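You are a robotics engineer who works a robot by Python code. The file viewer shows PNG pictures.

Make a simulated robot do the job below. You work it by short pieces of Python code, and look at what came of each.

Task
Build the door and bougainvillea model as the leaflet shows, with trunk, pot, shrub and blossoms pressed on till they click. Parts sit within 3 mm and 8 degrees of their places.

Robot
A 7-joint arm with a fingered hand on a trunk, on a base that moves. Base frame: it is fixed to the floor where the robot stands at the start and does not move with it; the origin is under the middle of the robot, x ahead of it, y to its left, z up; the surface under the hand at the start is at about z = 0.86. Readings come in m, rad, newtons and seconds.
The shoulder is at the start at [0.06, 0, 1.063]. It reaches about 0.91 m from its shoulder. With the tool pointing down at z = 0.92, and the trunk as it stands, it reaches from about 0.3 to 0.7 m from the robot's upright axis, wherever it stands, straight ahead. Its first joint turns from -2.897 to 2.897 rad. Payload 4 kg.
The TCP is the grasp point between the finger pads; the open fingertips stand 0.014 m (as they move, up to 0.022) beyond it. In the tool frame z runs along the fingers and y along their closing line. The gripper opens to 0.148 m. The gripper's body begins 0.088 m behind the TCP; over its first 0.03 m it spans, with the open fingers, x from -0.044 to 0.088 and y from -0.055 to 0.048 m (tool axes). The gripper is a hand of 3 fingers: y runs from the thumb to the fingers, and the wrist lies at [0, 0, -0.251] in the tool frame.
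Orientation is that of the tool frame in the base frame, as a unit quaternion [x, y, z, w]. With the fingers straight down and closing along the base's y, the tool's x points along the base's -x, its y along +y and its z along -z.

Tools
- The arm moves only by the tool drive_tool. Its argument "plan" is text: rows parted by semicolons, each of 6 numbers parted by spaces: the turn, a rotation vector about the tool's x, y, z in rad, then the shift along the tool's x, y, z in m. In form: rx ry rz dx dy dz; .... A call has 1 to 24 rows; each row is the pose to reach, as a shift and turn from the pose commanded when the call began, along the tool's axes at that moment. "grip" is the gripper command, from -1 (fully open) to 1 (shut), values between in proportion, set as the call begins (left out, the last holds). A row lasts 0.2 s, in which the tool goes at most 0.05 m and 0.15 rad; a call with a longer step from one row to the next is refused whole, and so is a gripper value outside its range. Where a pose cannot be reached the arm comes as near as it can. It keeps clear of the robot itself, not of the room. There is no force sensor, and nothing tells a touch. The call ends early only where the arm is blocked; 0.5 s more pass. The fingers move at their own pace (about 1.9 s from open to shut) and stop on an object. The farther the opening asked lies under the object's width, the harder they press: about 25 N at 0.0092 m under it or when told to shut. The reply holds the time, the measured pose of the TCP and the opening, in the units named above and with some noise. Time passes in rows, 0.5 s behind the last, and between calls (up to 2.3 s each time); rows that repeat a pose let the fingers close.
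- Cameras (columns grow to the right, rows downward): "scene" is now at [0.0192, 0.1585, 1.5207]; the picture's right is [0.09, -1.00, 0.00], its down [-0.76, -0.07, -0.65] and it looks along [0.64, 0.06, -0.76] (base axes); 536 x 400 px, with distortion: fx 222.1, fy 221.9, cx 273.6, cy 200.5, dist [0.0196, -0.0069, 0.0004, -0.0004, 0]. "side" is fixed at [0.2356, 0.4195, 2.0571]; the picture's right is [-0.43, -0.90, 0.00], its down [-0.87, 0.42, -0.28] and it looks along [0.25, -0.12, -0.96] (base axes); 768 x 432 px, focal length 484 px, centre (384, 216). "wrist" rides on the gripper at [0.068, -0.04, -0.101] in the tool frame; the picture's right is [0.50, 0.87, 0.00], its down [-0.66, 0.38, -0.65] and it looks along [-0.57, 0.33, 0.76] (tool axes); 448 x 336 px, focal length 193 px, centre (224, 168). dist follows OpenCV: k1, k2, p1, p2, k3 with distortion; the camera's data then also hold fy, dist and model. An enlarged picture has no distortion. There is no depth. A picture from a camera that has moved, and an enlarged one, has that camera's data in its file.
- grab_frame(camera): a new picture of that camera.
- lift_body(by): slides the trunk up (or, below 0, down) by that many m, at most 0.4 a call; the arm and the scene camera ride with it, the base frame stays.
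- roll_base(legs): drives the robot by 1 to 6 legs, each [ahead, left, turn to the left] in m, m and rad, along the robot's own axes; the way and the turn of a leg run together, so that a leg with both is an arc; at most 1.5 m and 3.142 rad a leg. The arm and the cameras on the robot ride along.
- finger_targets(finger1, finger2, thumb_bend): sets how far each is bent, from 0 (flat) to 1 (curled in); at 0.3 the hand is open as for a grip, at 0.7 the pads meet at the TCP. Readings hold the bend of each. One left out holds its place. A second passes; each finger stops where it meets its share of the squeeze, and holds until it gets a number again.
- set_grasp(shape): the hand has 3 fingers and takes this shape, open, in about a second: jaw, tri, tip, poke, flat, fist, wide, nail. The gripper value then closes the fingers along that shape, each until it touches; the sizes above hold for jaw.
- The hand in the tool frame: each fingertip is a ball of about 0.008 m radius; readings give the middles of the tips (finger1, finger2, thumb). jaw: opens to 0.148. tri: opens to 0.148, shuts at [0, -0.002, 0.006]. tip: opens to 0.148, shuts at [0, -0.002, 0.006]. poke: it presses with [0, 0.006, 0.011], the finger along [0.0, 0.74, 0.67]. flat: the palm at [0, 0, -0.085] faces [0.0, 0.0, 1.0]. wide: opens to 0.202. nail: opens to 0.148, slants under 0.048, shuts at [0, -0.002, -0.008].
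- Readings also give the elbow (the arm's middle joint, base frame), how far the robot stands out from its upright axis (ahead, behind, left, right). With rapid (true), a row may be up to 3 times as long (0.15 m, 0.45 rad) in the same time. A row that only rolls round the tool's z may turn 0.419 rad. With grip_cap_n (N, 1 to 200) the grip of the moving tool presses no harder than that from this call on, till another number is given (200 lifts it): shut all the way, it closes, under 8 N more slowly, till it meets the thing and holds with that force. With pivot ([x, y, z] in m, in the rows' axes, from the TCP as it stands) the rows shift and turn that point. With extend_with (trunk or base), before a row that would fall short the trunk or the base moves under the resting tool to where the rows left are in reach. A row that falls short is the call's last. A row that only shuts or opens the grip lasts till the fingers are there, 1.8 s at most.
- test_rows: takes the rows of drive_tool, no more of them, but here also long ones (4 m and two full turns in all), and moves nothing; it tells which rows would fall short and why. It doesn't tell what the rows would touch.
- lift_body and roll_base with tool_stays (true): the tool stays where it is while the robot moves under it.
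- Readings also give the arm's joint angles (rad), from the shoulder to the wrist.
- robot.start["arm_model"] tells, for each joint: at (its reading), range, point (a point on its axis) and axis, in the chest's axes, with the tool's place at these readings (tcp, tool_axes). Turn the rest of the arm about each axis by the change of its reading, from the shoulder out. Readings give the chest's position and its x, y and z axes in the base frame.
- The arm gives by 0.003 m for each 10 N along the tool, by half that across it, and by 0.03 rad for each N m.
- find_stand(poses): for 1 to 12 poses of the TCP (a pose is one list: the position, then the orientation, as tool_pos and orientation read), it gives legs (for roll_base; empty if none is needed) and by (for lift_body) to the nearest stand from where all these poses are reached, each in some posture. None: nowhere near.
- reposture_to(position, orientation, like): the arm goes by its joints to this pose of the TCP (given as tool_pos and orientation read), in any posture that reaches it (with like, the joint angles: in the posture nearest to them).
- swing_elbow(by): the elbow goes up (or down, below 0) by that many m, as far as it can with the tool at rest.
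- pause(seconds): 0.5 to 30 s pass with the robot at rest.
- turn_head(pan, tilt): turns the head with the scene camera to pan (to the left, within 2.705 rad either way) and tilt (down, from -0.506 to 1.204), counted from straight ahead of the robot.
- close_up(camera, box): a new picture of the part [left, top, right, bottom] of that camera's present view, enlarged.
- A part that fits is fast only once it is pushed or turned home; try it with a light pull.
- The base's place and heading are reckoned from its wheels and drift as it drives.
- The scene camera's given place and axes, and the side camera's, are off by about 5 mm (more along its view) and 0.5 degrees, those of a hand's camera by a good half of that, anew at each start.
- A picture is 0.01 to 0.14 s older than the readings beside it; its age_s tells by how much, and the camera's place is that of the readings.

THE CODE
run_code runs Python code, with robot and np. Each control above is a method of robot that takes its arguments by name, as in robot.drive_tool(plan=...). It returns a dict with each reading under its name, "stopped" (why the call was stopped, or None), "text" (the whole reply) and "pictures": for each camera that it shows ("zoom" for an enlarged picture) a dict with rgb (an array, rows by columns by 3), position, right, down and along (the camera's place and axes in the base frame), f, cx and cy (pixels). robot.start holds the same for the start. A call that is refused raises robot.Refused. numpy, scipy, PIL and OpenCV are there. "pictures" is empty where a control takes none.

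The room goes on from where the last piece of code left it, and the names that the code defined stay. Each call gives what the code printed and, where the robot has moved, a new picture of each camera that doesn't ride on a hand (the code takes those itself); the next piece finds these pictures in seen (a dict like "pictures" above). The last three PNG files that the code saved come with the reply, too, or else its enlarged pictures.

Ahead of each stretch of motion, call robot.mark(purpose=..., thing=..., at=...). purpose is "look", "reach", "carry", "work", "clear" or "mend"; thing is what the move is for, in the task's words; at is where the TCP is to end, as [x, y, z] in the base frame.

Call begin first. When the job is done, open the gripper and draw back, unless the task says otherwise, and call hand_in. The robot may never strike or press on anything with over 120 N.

Request:
begin()

```text
The code runs in /workdir/runs/start0.
t: 0.0
tool_pos: [0.3322, -0.1173, 1.1403]
orientation: [0.0, 1.0, 0.0, 0.001]
width: 0.1476
shape: jaw
bend: [0.3, 0.3, 0.3]
fingertips: [[0.0706, 0.0412, 0.0053], [-0.071, 0.0411, 0.0054], [-0.0009, -0.0823, 0.005]]
joint angles: [-0.508, -0.279, -0.726, 1.904, -0.185, 1.45, -1.747]
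elbow: [0.0112, -0.0517, 1.3953]
trunk travel left (down, up): [-0.498, 0.092]
robot x, y, heading: [-0.0032, -0.0007, 0.003]
stands out: [0.415, 0.285, 0.335, 0.261]
chest position: [0.0003, -0.0007, 1.0638]
chest axes: [[1.0, 0.0, 0.0], [0.0, 1.0, 0.0], [0.0, 0.0, 1.0]]
head pan, tilt: [0.094, 0.866]
at 0 s; pictures: scene, side
```

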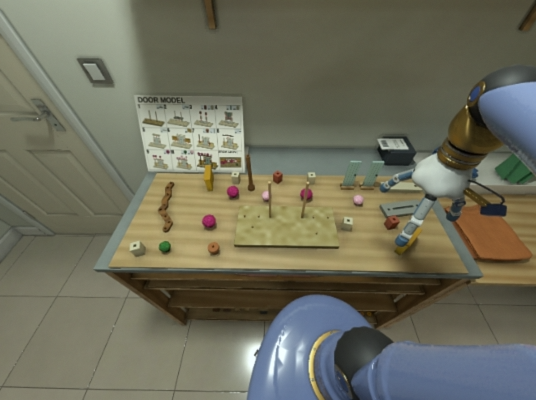

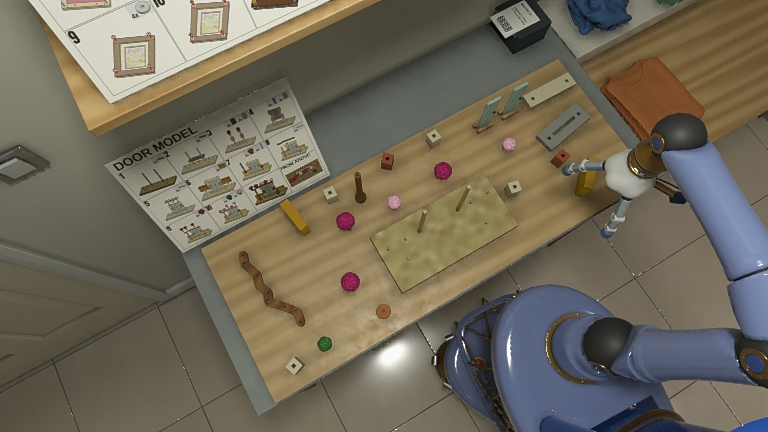

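```python
from PIL import Image
import cv2, json
def save(p,name,scale=1):
    im=Image.fromarray(p['rgb'] if isinstance(p,dict) else p)
    if scale!=1: im=im.resize((int(im.width*scale),int(im.height*scale)),Image.LANCZOS)
    im.save(name)
print(robot.start.keys())
print(robot.start['arm_model'])
r=robot.close_up(camera='scene',box=[130,88,250,178]); print(r['text']); z=r['pictures']['zoom']; print({k:v for k,v in z.items() if k!='rgb'},z['rgb'].shape); save(z,'a.png',2)
r=robot.close_up(camera='side',box=[100,70,340,255]); z=r['pictures']['zoom']; print(z['rgb'].shape); save(z,'b.png',2)
```

```text
dict_keys(['stopped', 'text', 't', 'tool_pos', 'orientation', 'width', 'shape', 'bend', 'fingertips', 'joint angles', 'elbow', 'trunk travel left (down, up)', 'robot x, y, heading', 'stands out', 'chest position', 'chest axes', 'head pan, tilt', 'pictures', 'arm_model'])
{'at': [-0.50702, -0.2789, -0.72606, 1.90363, -0.18518, 1.45124, -1.74777], 'range': [[-2.86234, 2.86234], [-1.46608, 2.05949], [-2.56563, 2.56563], [0.03491, 2.56563], [-2.86234, 2.86234], [-2.00713, 2.00713], [-3.00197, 3.00197]], 'point': [[0.06, 0.0, -0.1617], [0.06, 0.0, 0.0002], [0.0357, -0.0135, 0.0973], [0.0137, -0.0535, 0.3313], [0.1179, -0.0789, 0.3546], [0.3328, -0.1174, 0.3283], [0.3328, -0.1174, 0.2583]], 'axis': [[0.0, 0.0, -1.0], [-0.4856, 0.8742, 0.0], [-0.2406, -0.1337, 0.9614], [0.1948, 0.9637, 0.1828], [0.9773, -0.1749, -0.1195], [0.1761, 0.9844, 0.0], [-0.0002, 0.0001, -1.0]], 'slides': [False, False, False, False, False, False, False], 'tcp': [0.3328, -0.1174, 0.0776], 'tool_axes': [[-1.0, 0.0001, 0.0002], [0.0001, 1.0, 0.0001], [-0.0002, 0.0001, -1.0]]}
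4.41 times; it has an f, cx and cy of its own
{'position': array([0.0192, 0.1585, 1.5207]), 'right': array([ 0.094 , -0.9956,  0.    ]), 'down': array([-0.7586, -0.0716, -0.6476]), 'along': array([ 0.6447,  0.0608, -0.762 ]), 'f': 979.3, 'cx': 633.8, 'cy': 494.4, 'age_s': 0.031} (396, 536, 3)
(432, 768, 3)
at 0 s; pictures: a.png, b.png
```

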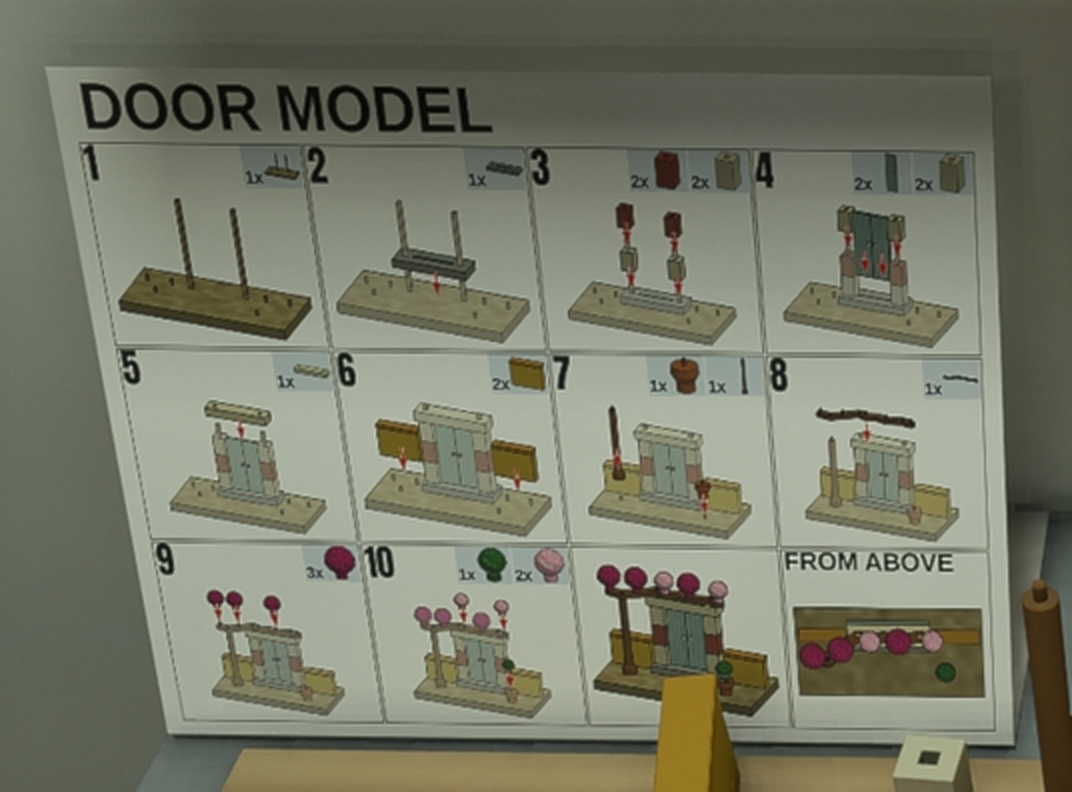

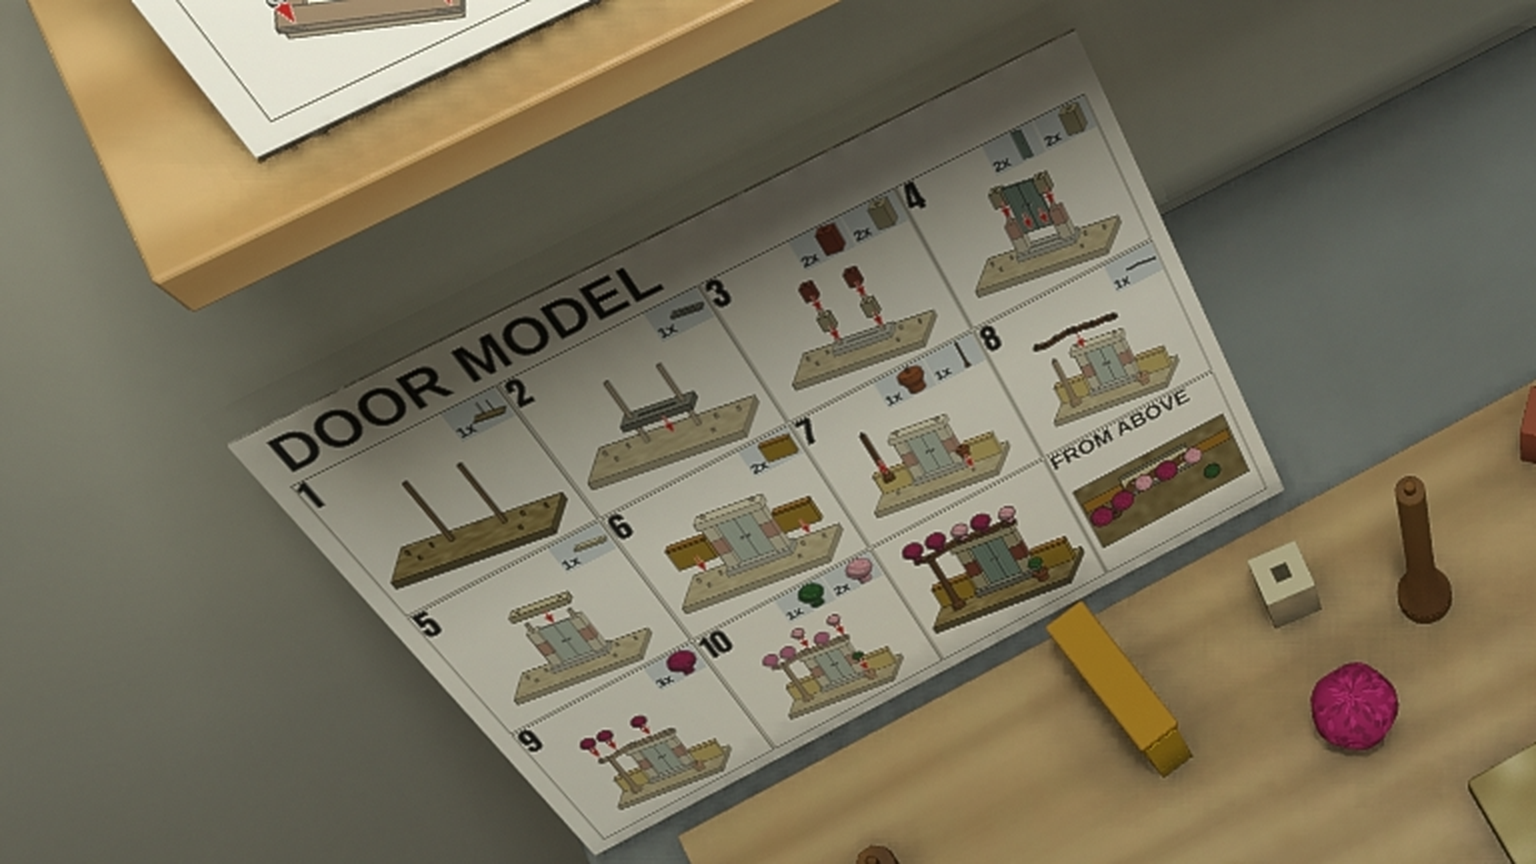

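```python
def zoom(cam,box,name=None,scale=2):
    r=robot.close_up(camera=cam,box=[int(round(b)) for b in box]); z=r['pictures']['zoom']
    if name: save(z,name,scale)
    return z
z=zoom('scene',[135,100,200,150],'a.png',2.5)
z=zoom('scene',[185,100,250,150],'b.png',2.5)
z=zoom('scene',[180,128,250,180],'c.png',2.5)
```

```text
at 0 s; pictures: a.png, b.png, c.png
```

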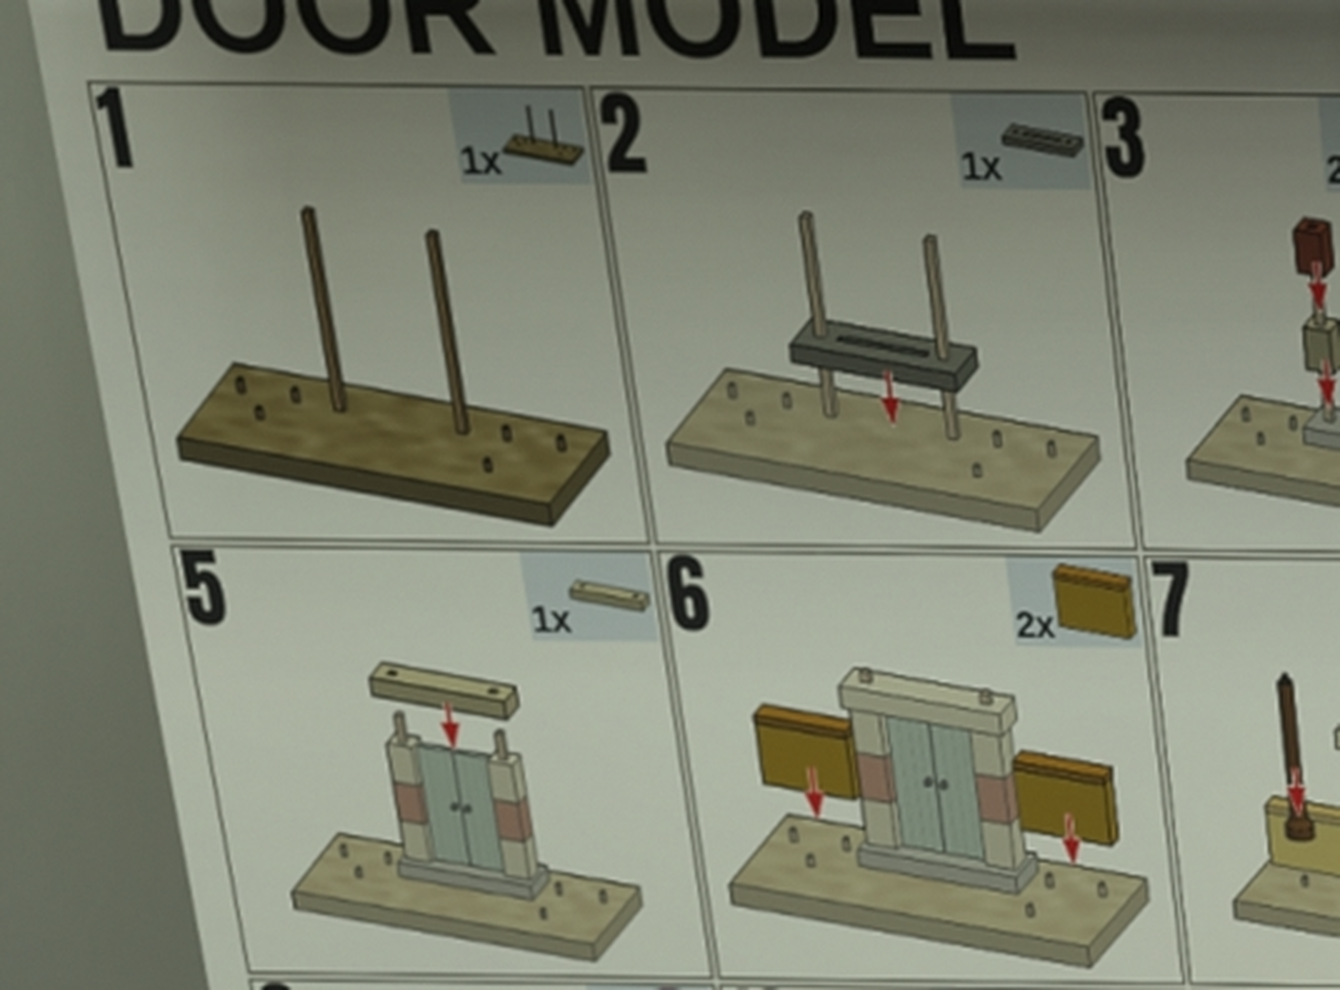

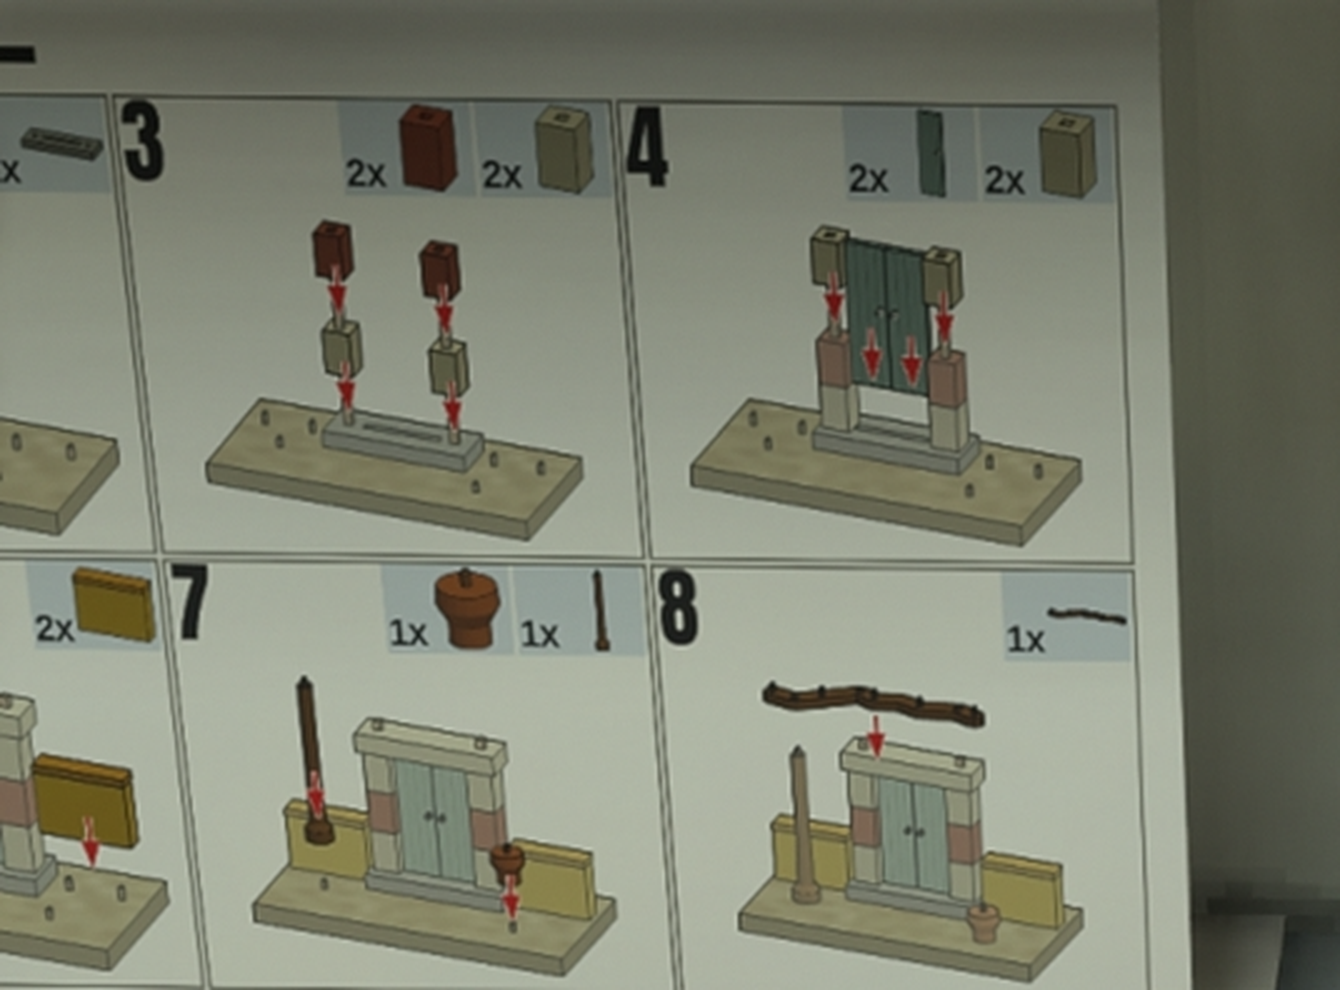

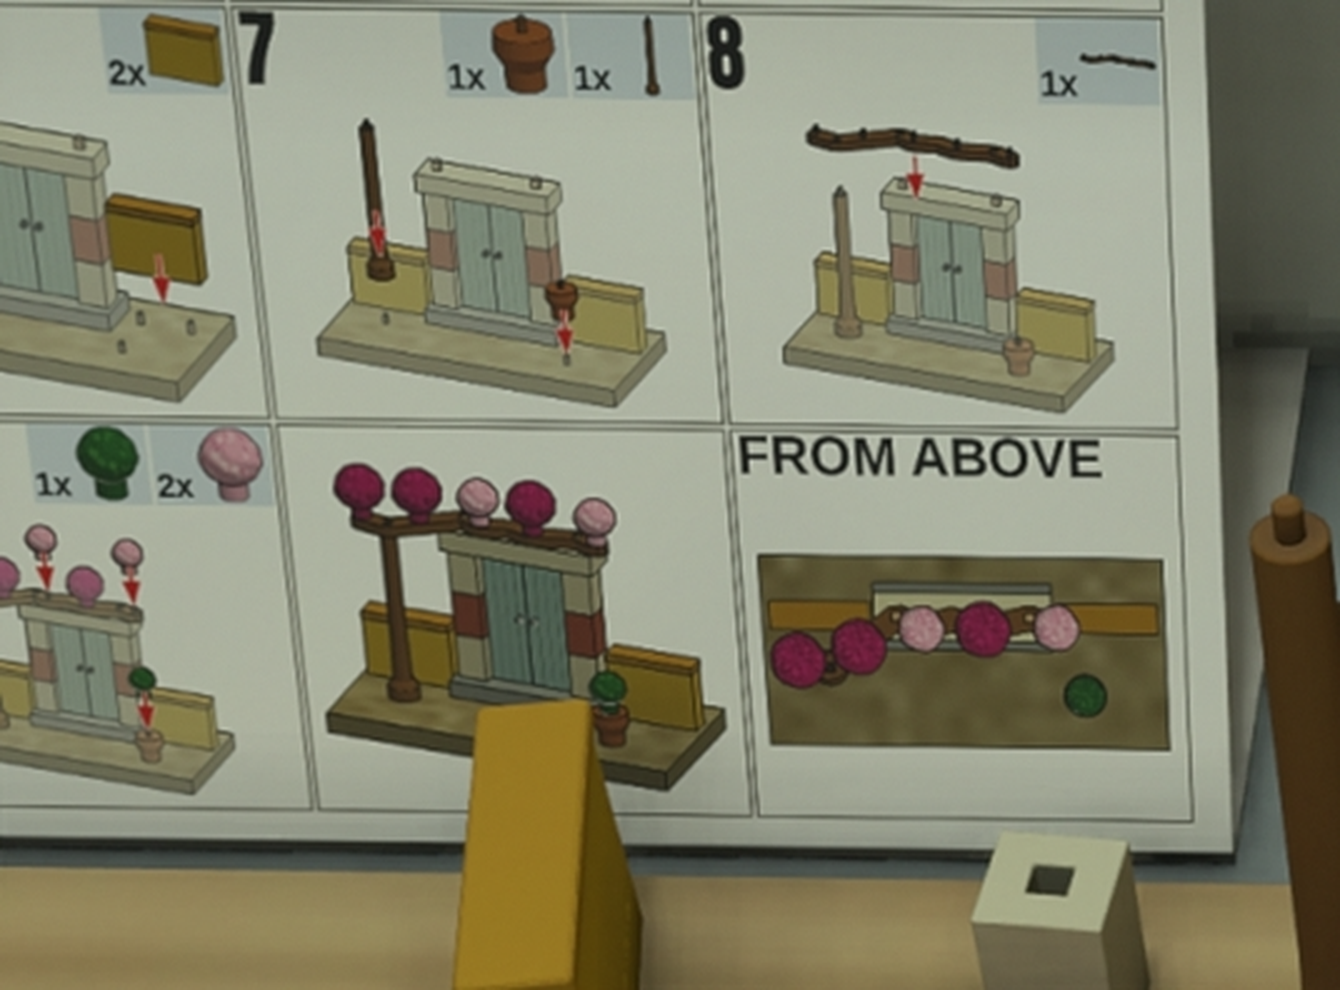

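```python
z=zoom('side',[130,135,258,207],'a.png',2)
z=zoom('side',[205,85,333,157],'b.png',2)
z=zoom('side',[205,140,333,212],'c.png',2)
```

```text
at 0 s; pictures: a.png, b.png, c.png
```

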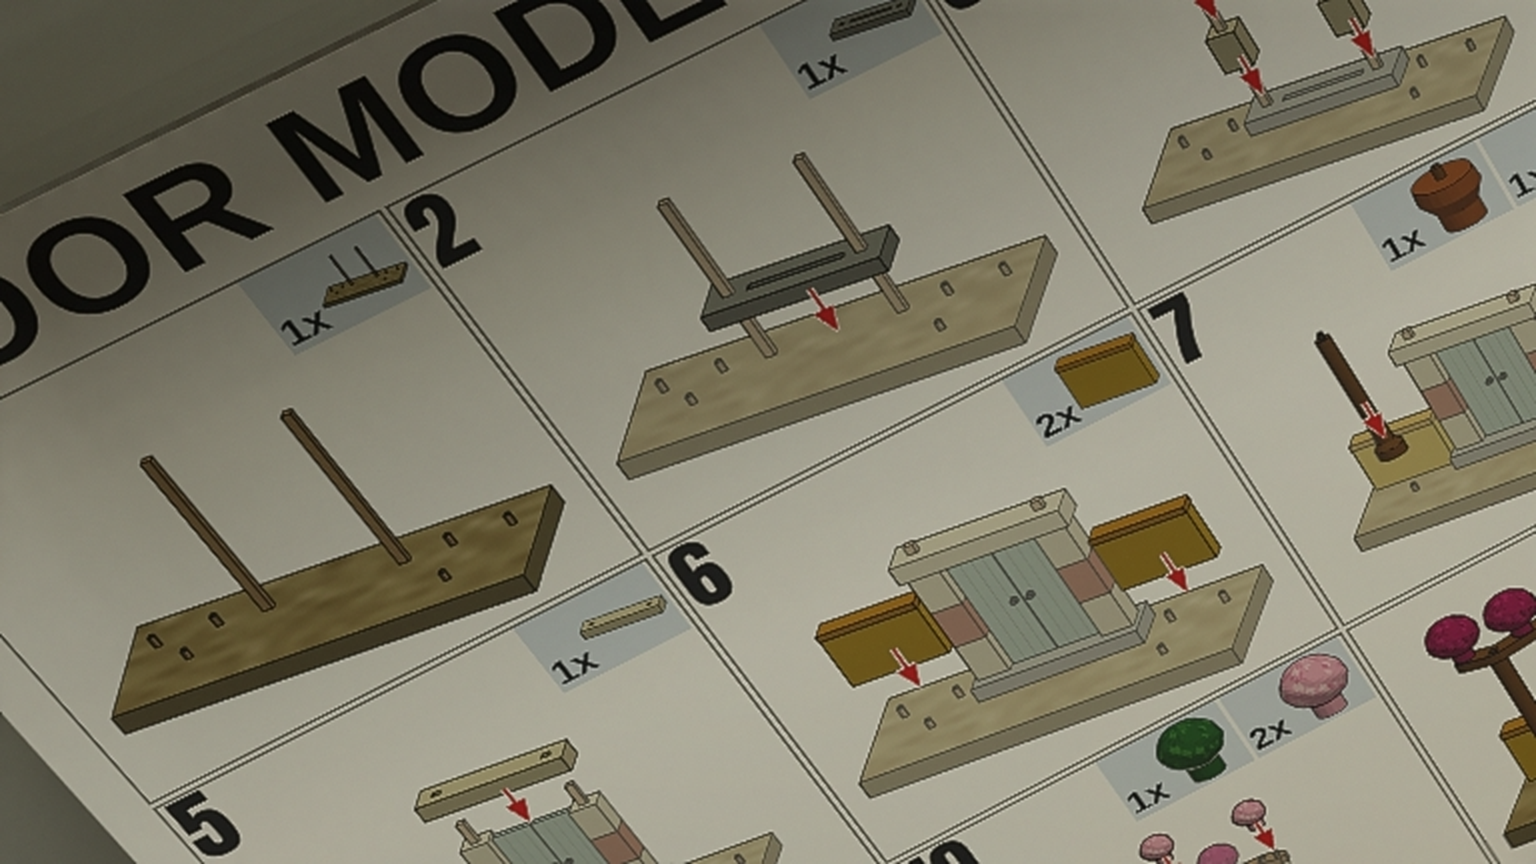

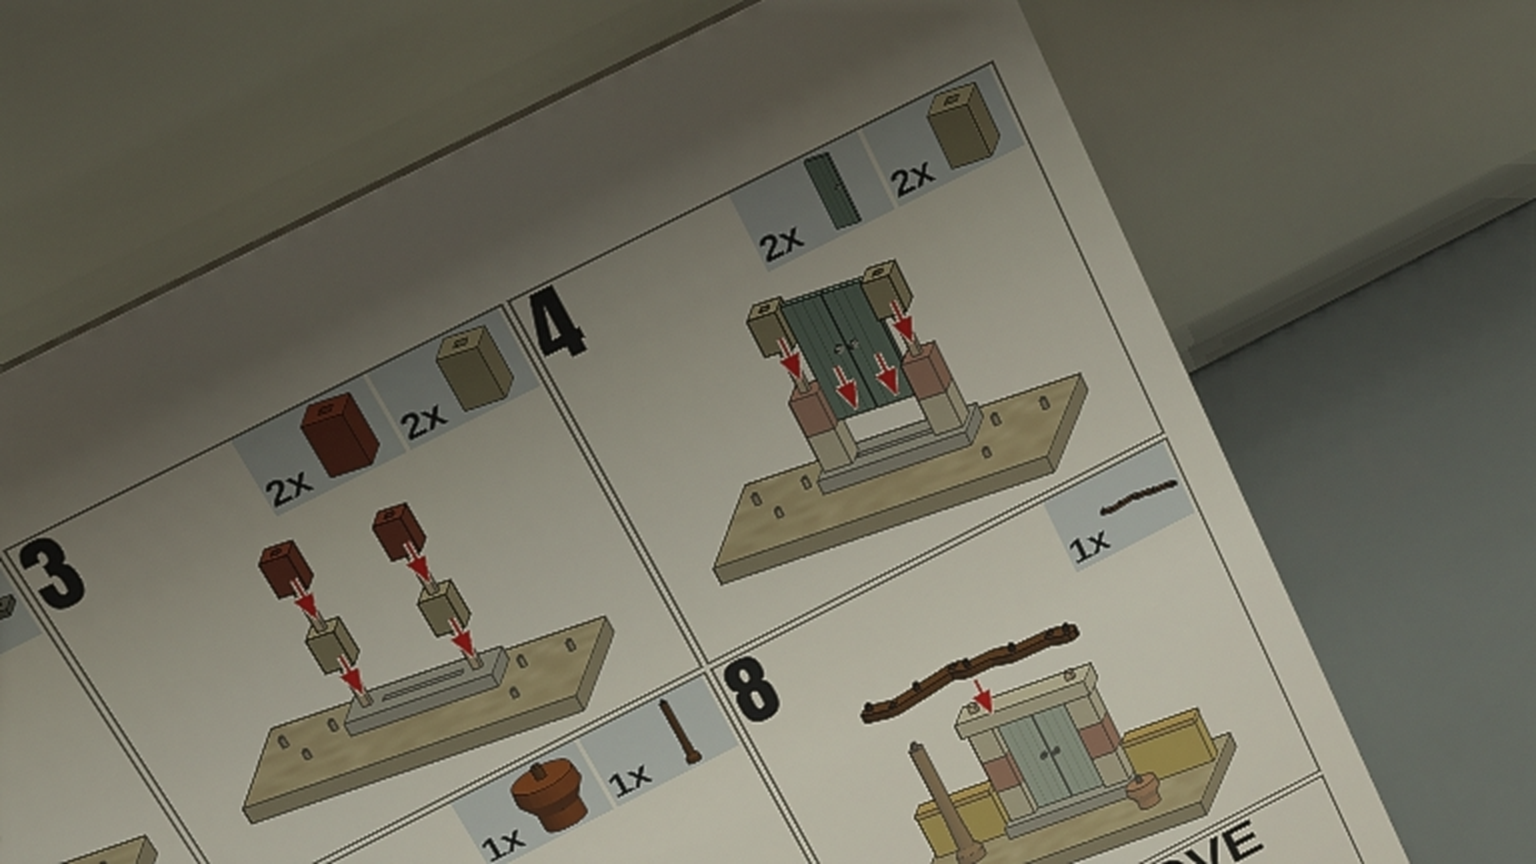

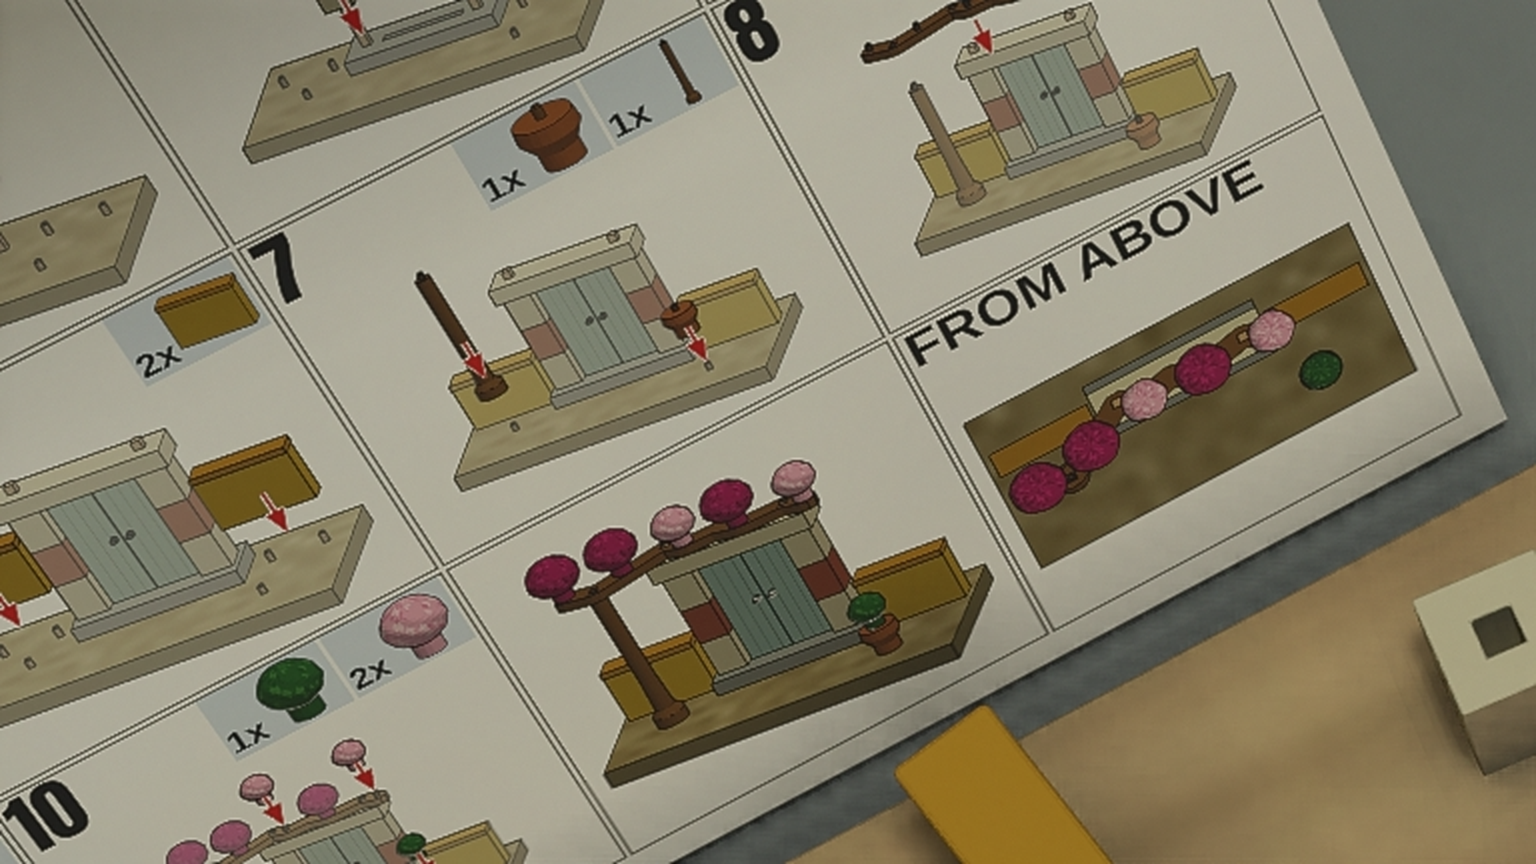

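```python
z=zoom('scene',[230,170,350,260],'a.png',2.5)
z=zoom('scene',[330,150,440,260],'b.png',2.5)
z=zoom('scene',[120,145,270,265],'c.png',2.5)
```

```text
at 0 s; pictures: a.png, b.png, c.png
```

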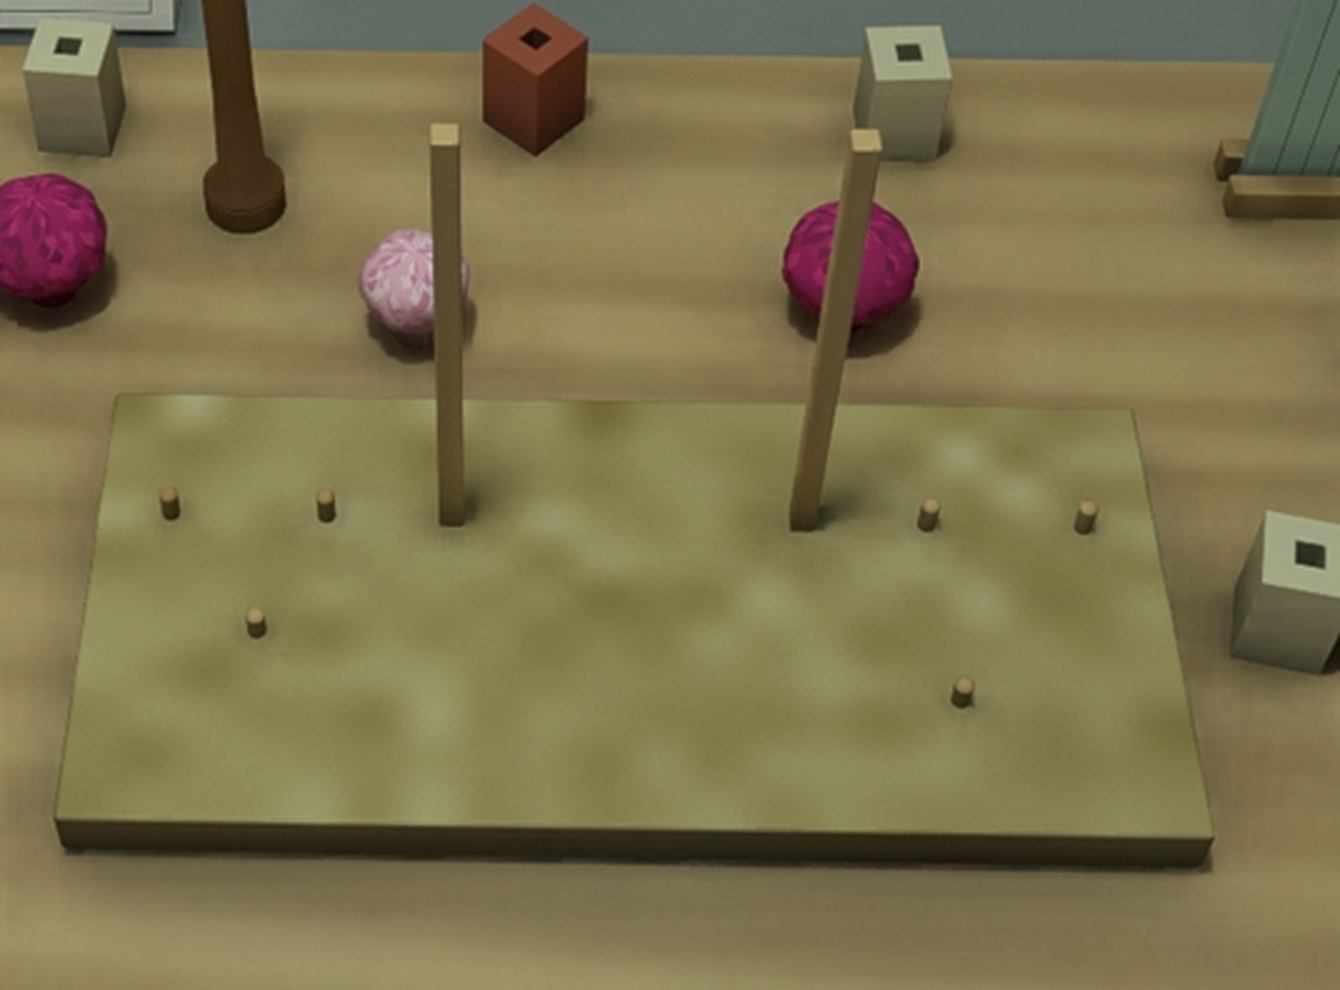

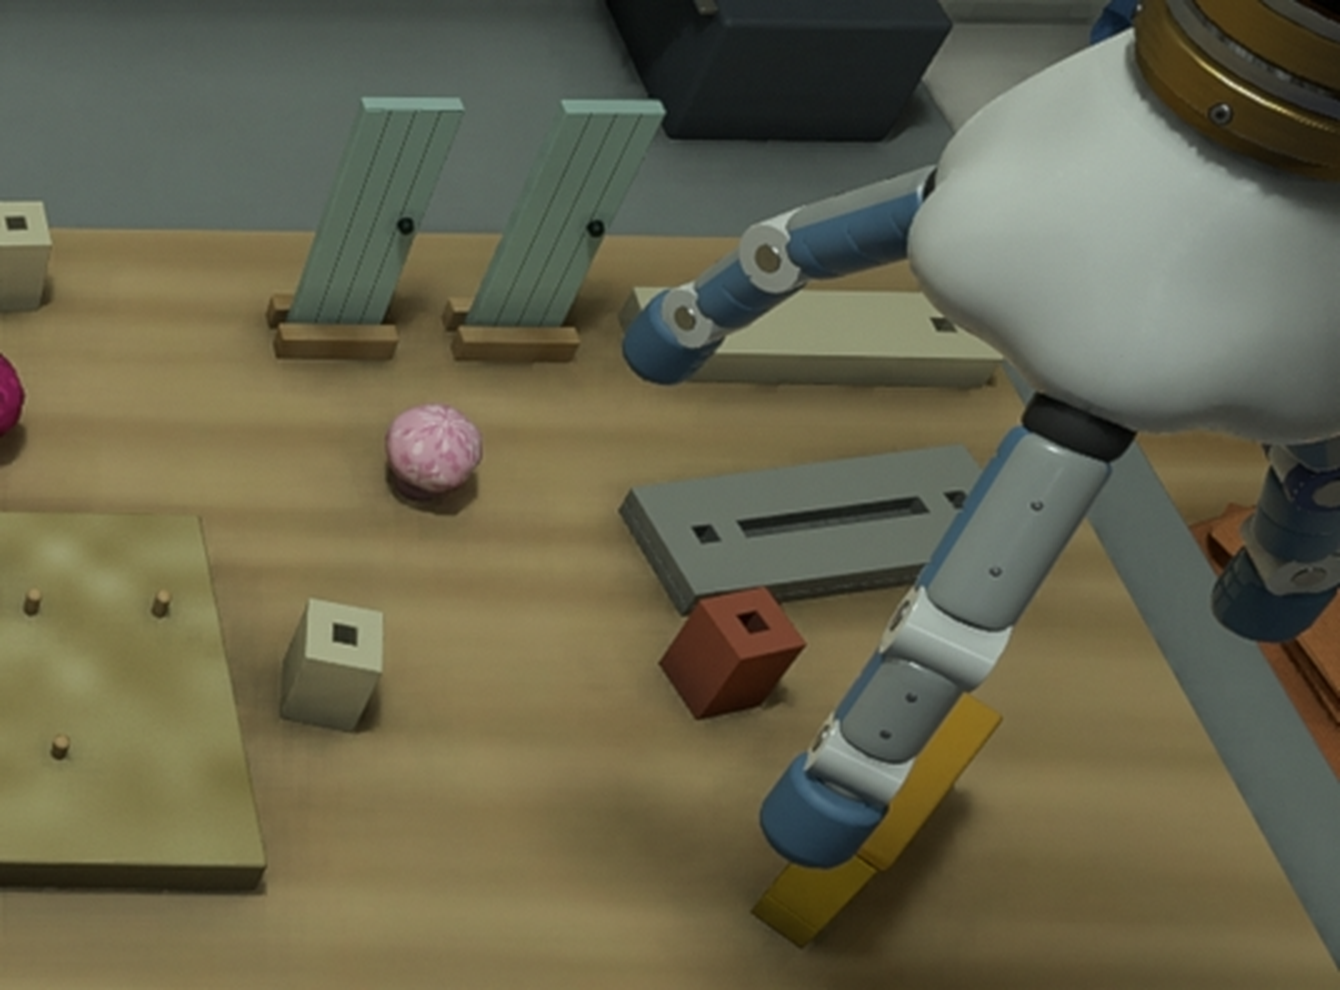

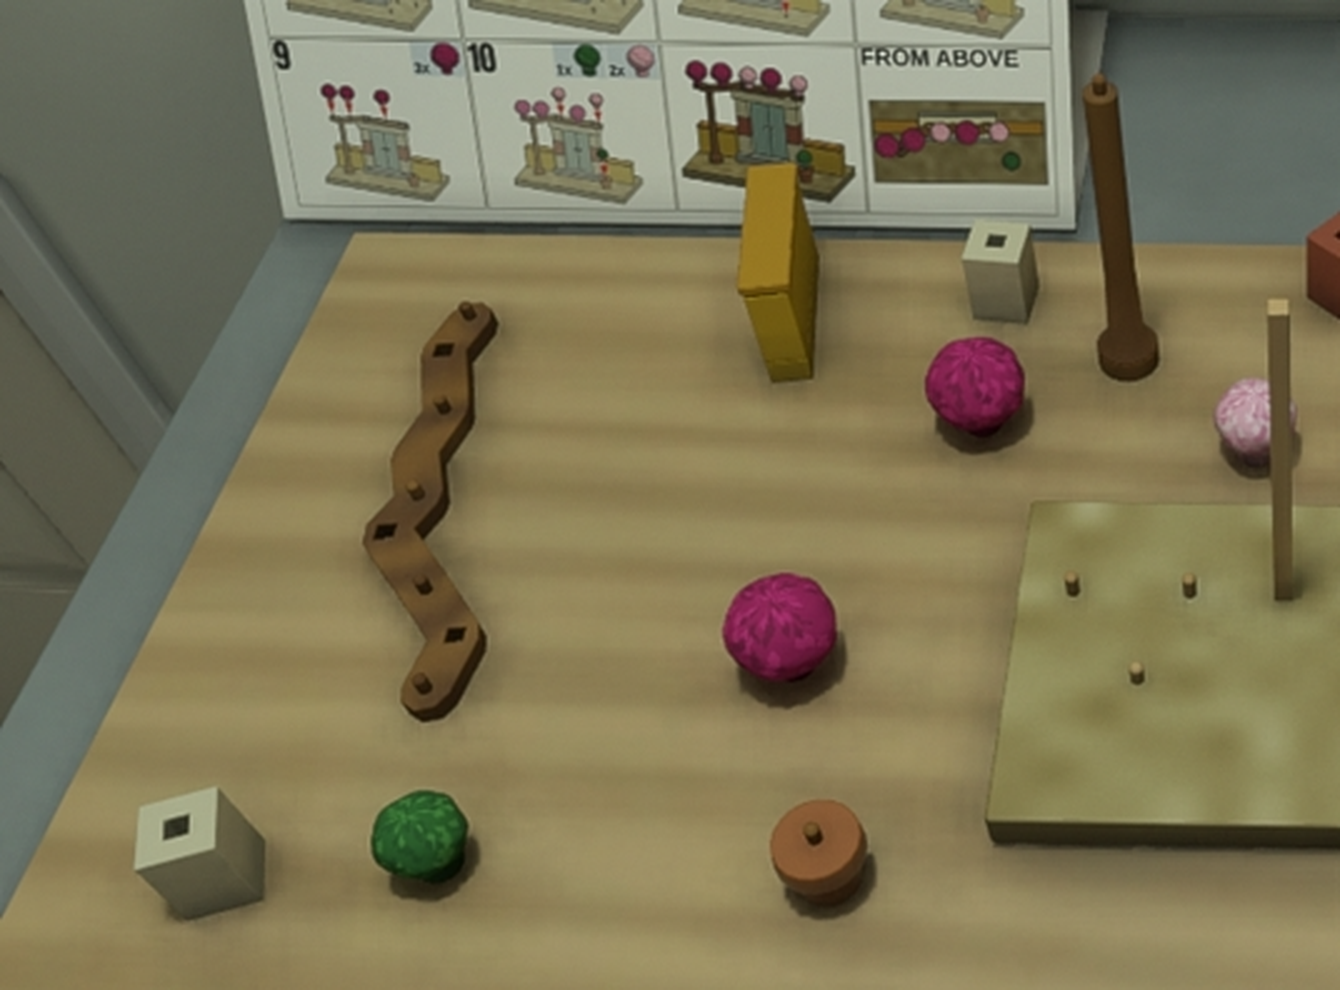

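```python
z=zoom('side',[340,165,560,300],'a.png',2)
z=zoom('side',[450,60,640,180],'b.png',2)
z=zoom('side',[200,230,440,385],'c.png',2)
```

```text
at 0 s; pictures: a.png, b.png, c.png
```

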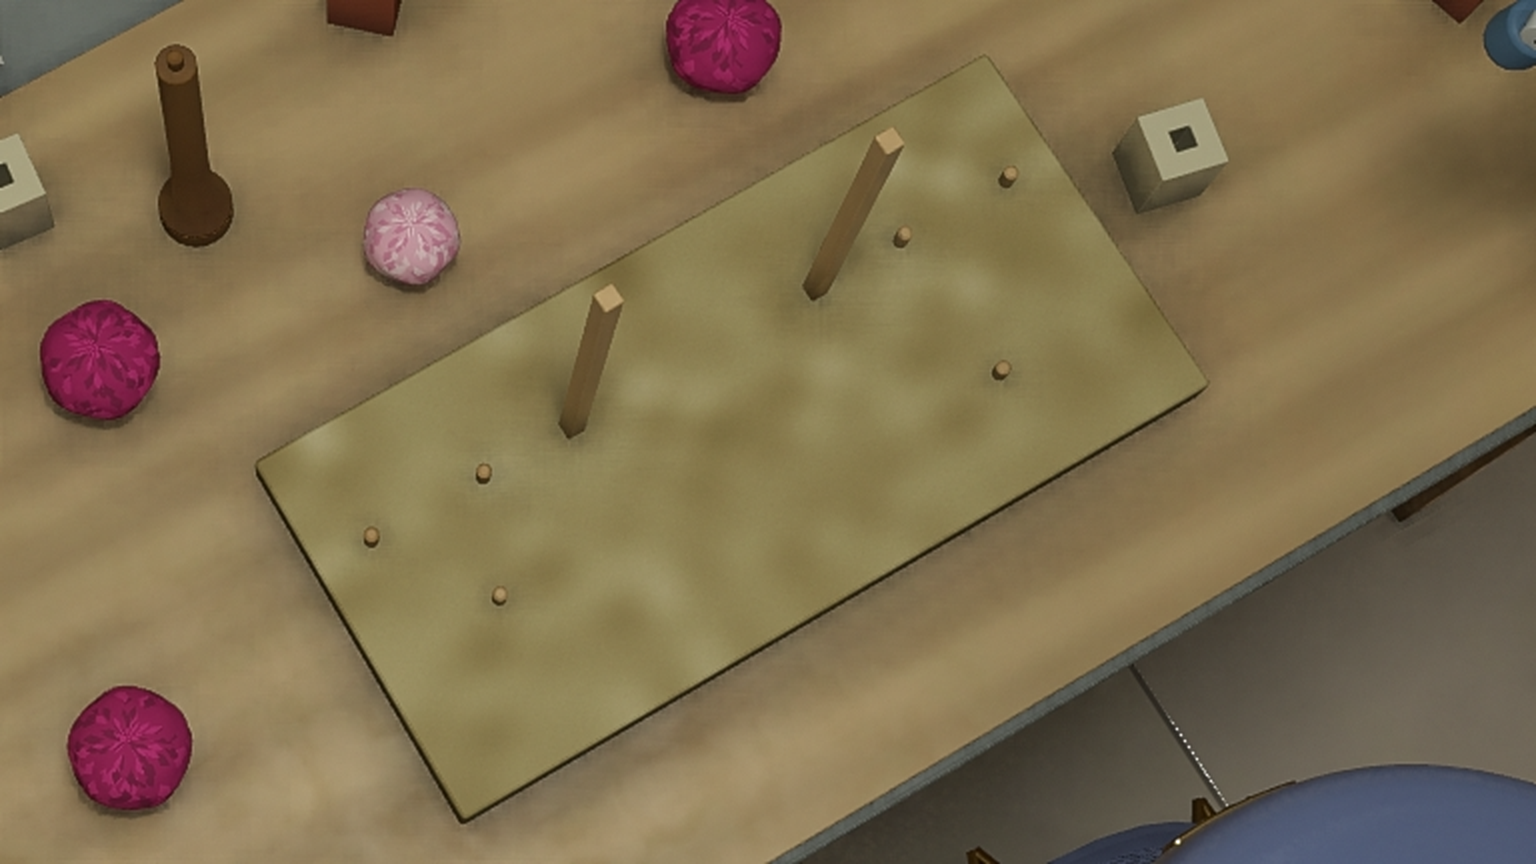

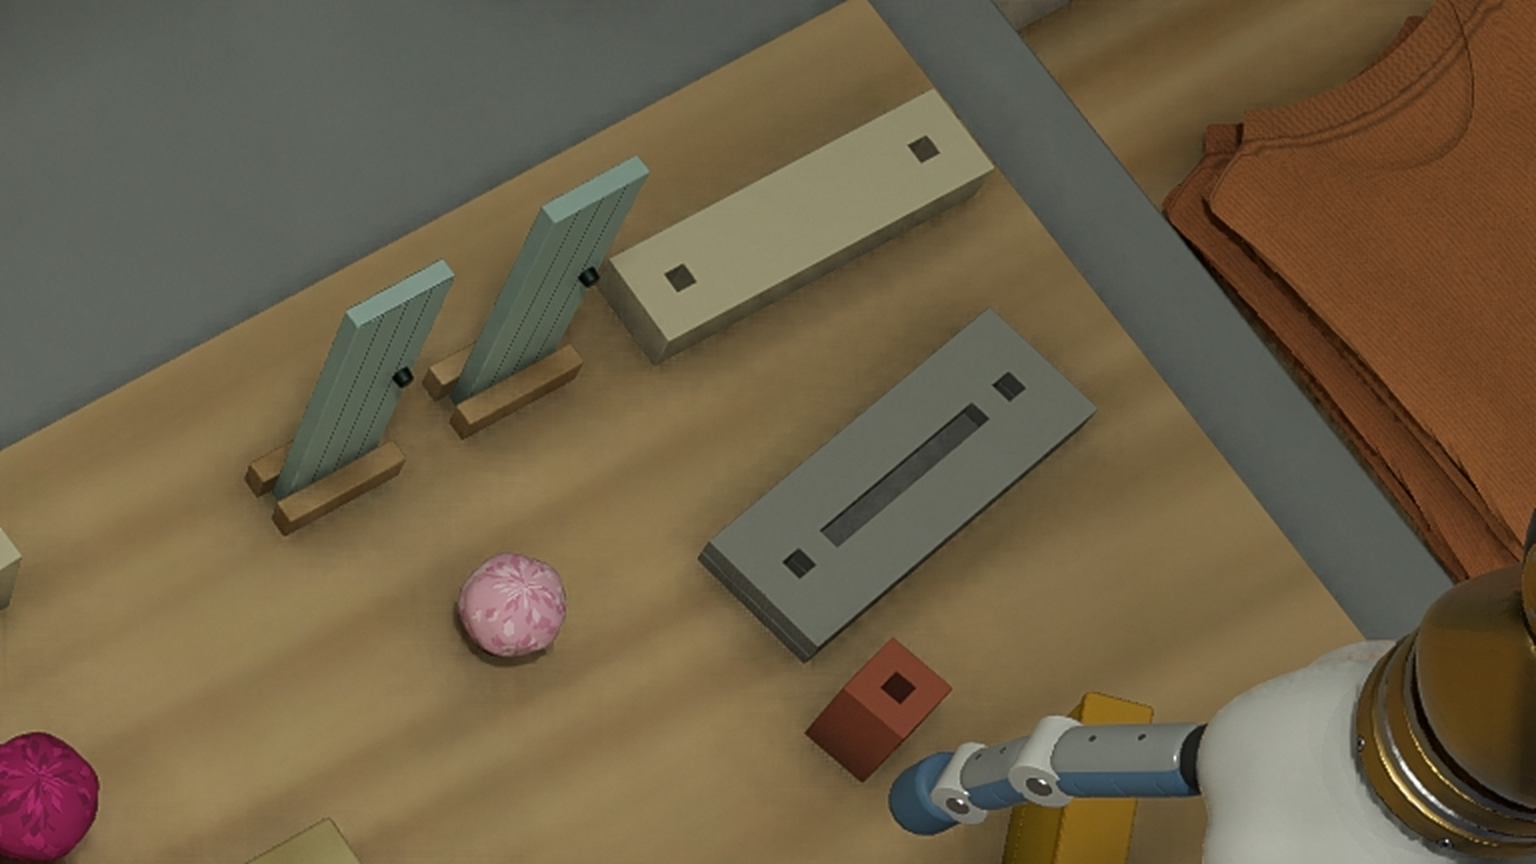

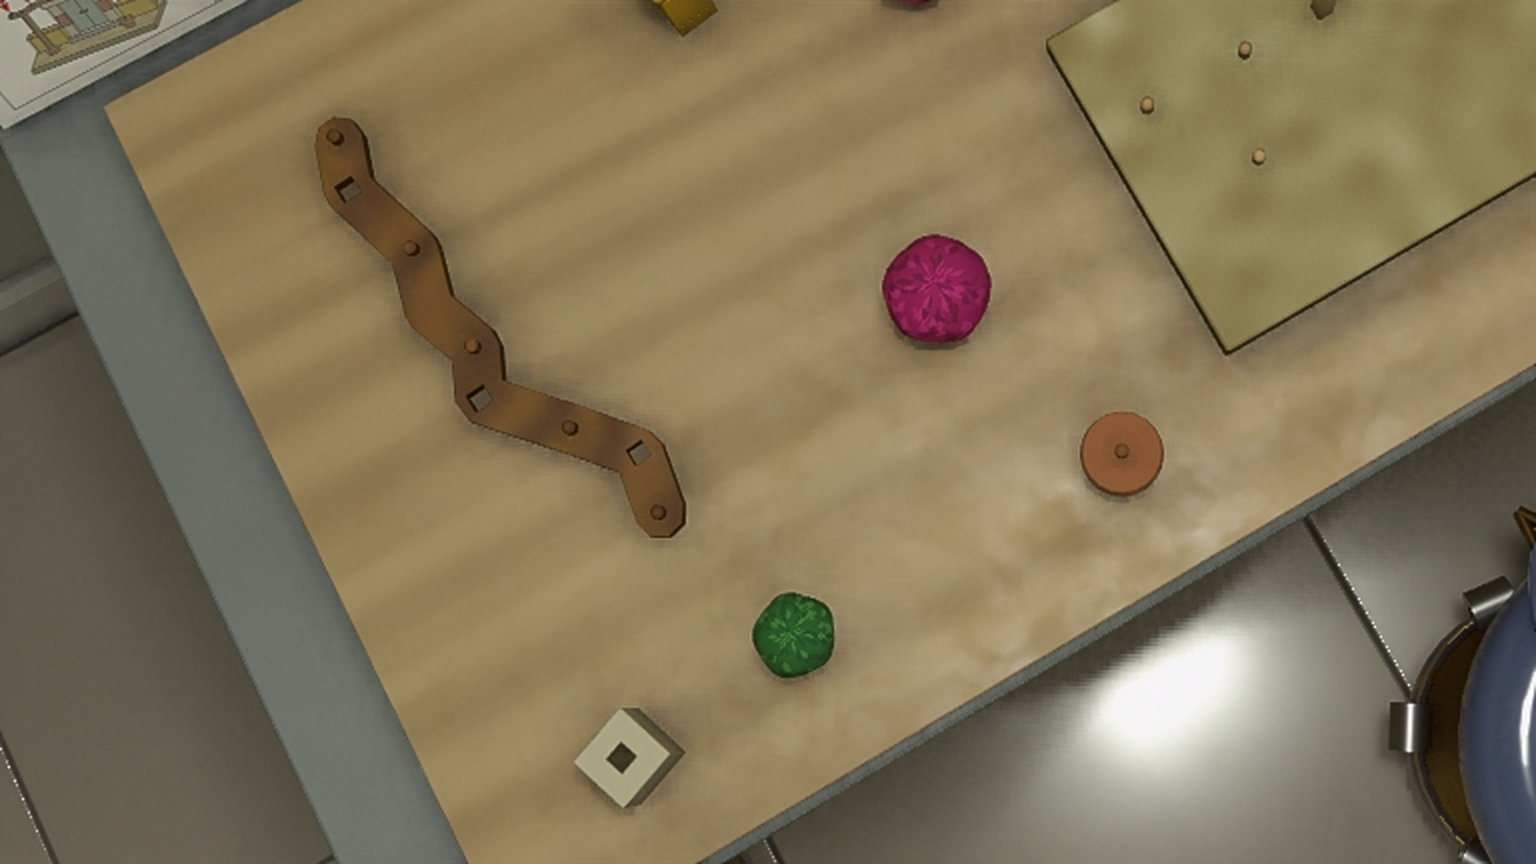

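```python
import time
r=robot.grab_frame(camera='wrist'); print(r['text']); print(r.keys())
w=r['pictures']['wrist']; print({k:v for k,v in w.items() if k!='rgb'}); save(w,'a.png',3)
for c in robot.start['pictures']: print(c,{k:v for k,v in robot.start['pictures'][c].items() if k!='rgb'})
print([m for m in dir(robot) if not m.startswith('_')])
```

```text
taken
dict_keys(['stopped', 'text', 'taken', 'pictures'])
{'position': array([ 0.2632, -0.1571,  1.241 ]), 'right': array([-4.992e-01,  8.665e-01, -2.000e-04]), 'down': array([0.6544, 0.3772, 0.6554]), 'along': array([ 0.5679,  0.3271, -0.7553]), 'f': 193.0, 'cx': 224.0, 'cy': 168.0, 'age_s': 0.045}
scene {'position': array([0.0192, 0.1585, 1.5207]), 'right': array([ 0.094 , -0.9956,  0.    ]), 'down': array([-0.7586, -0.0716, -0.6476]), 'along': array([ 0.6447,  0.0608, -0.762 ]), 'f': 222.1, 'cx': 273.6, 'cy': 200.5, 'fy': 221.9, 'dist': array([ 0.0196, -0.0069,  0.0004, -0.0004,  0.    ]), 'model': 'radial', 'age_s': 0.031}
wrist {'position': array([ 0.2632, -0.1571,  1.241 ]), 'right': array([-4.992e-01,  8.665e-01, -2.000e-04]), 'down': array([0.6544, 0.3772, 0.6554]), 'along': array([ 0.5679,  0.3271, -0.7553]), 'f': 193.0, 'cx': 224.0, 'cy': 168.0, 'age_s': 0.045}
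side {'position': array([0.2356, 0.4195, 2.0571]), 'right': array([-0.4335, -0.9011,  0.    ]), 'down': array([-0.8657,  0.4165, -0.2778]), 'along': array([ 0.2503, -0.1204, -0.9606]), 'f': 484.2, 'cx': 384.0, 'cy': 216.0, 'age_s': 0.034}
['Refused', 'start']
at 0 s; pictures: a.png
```

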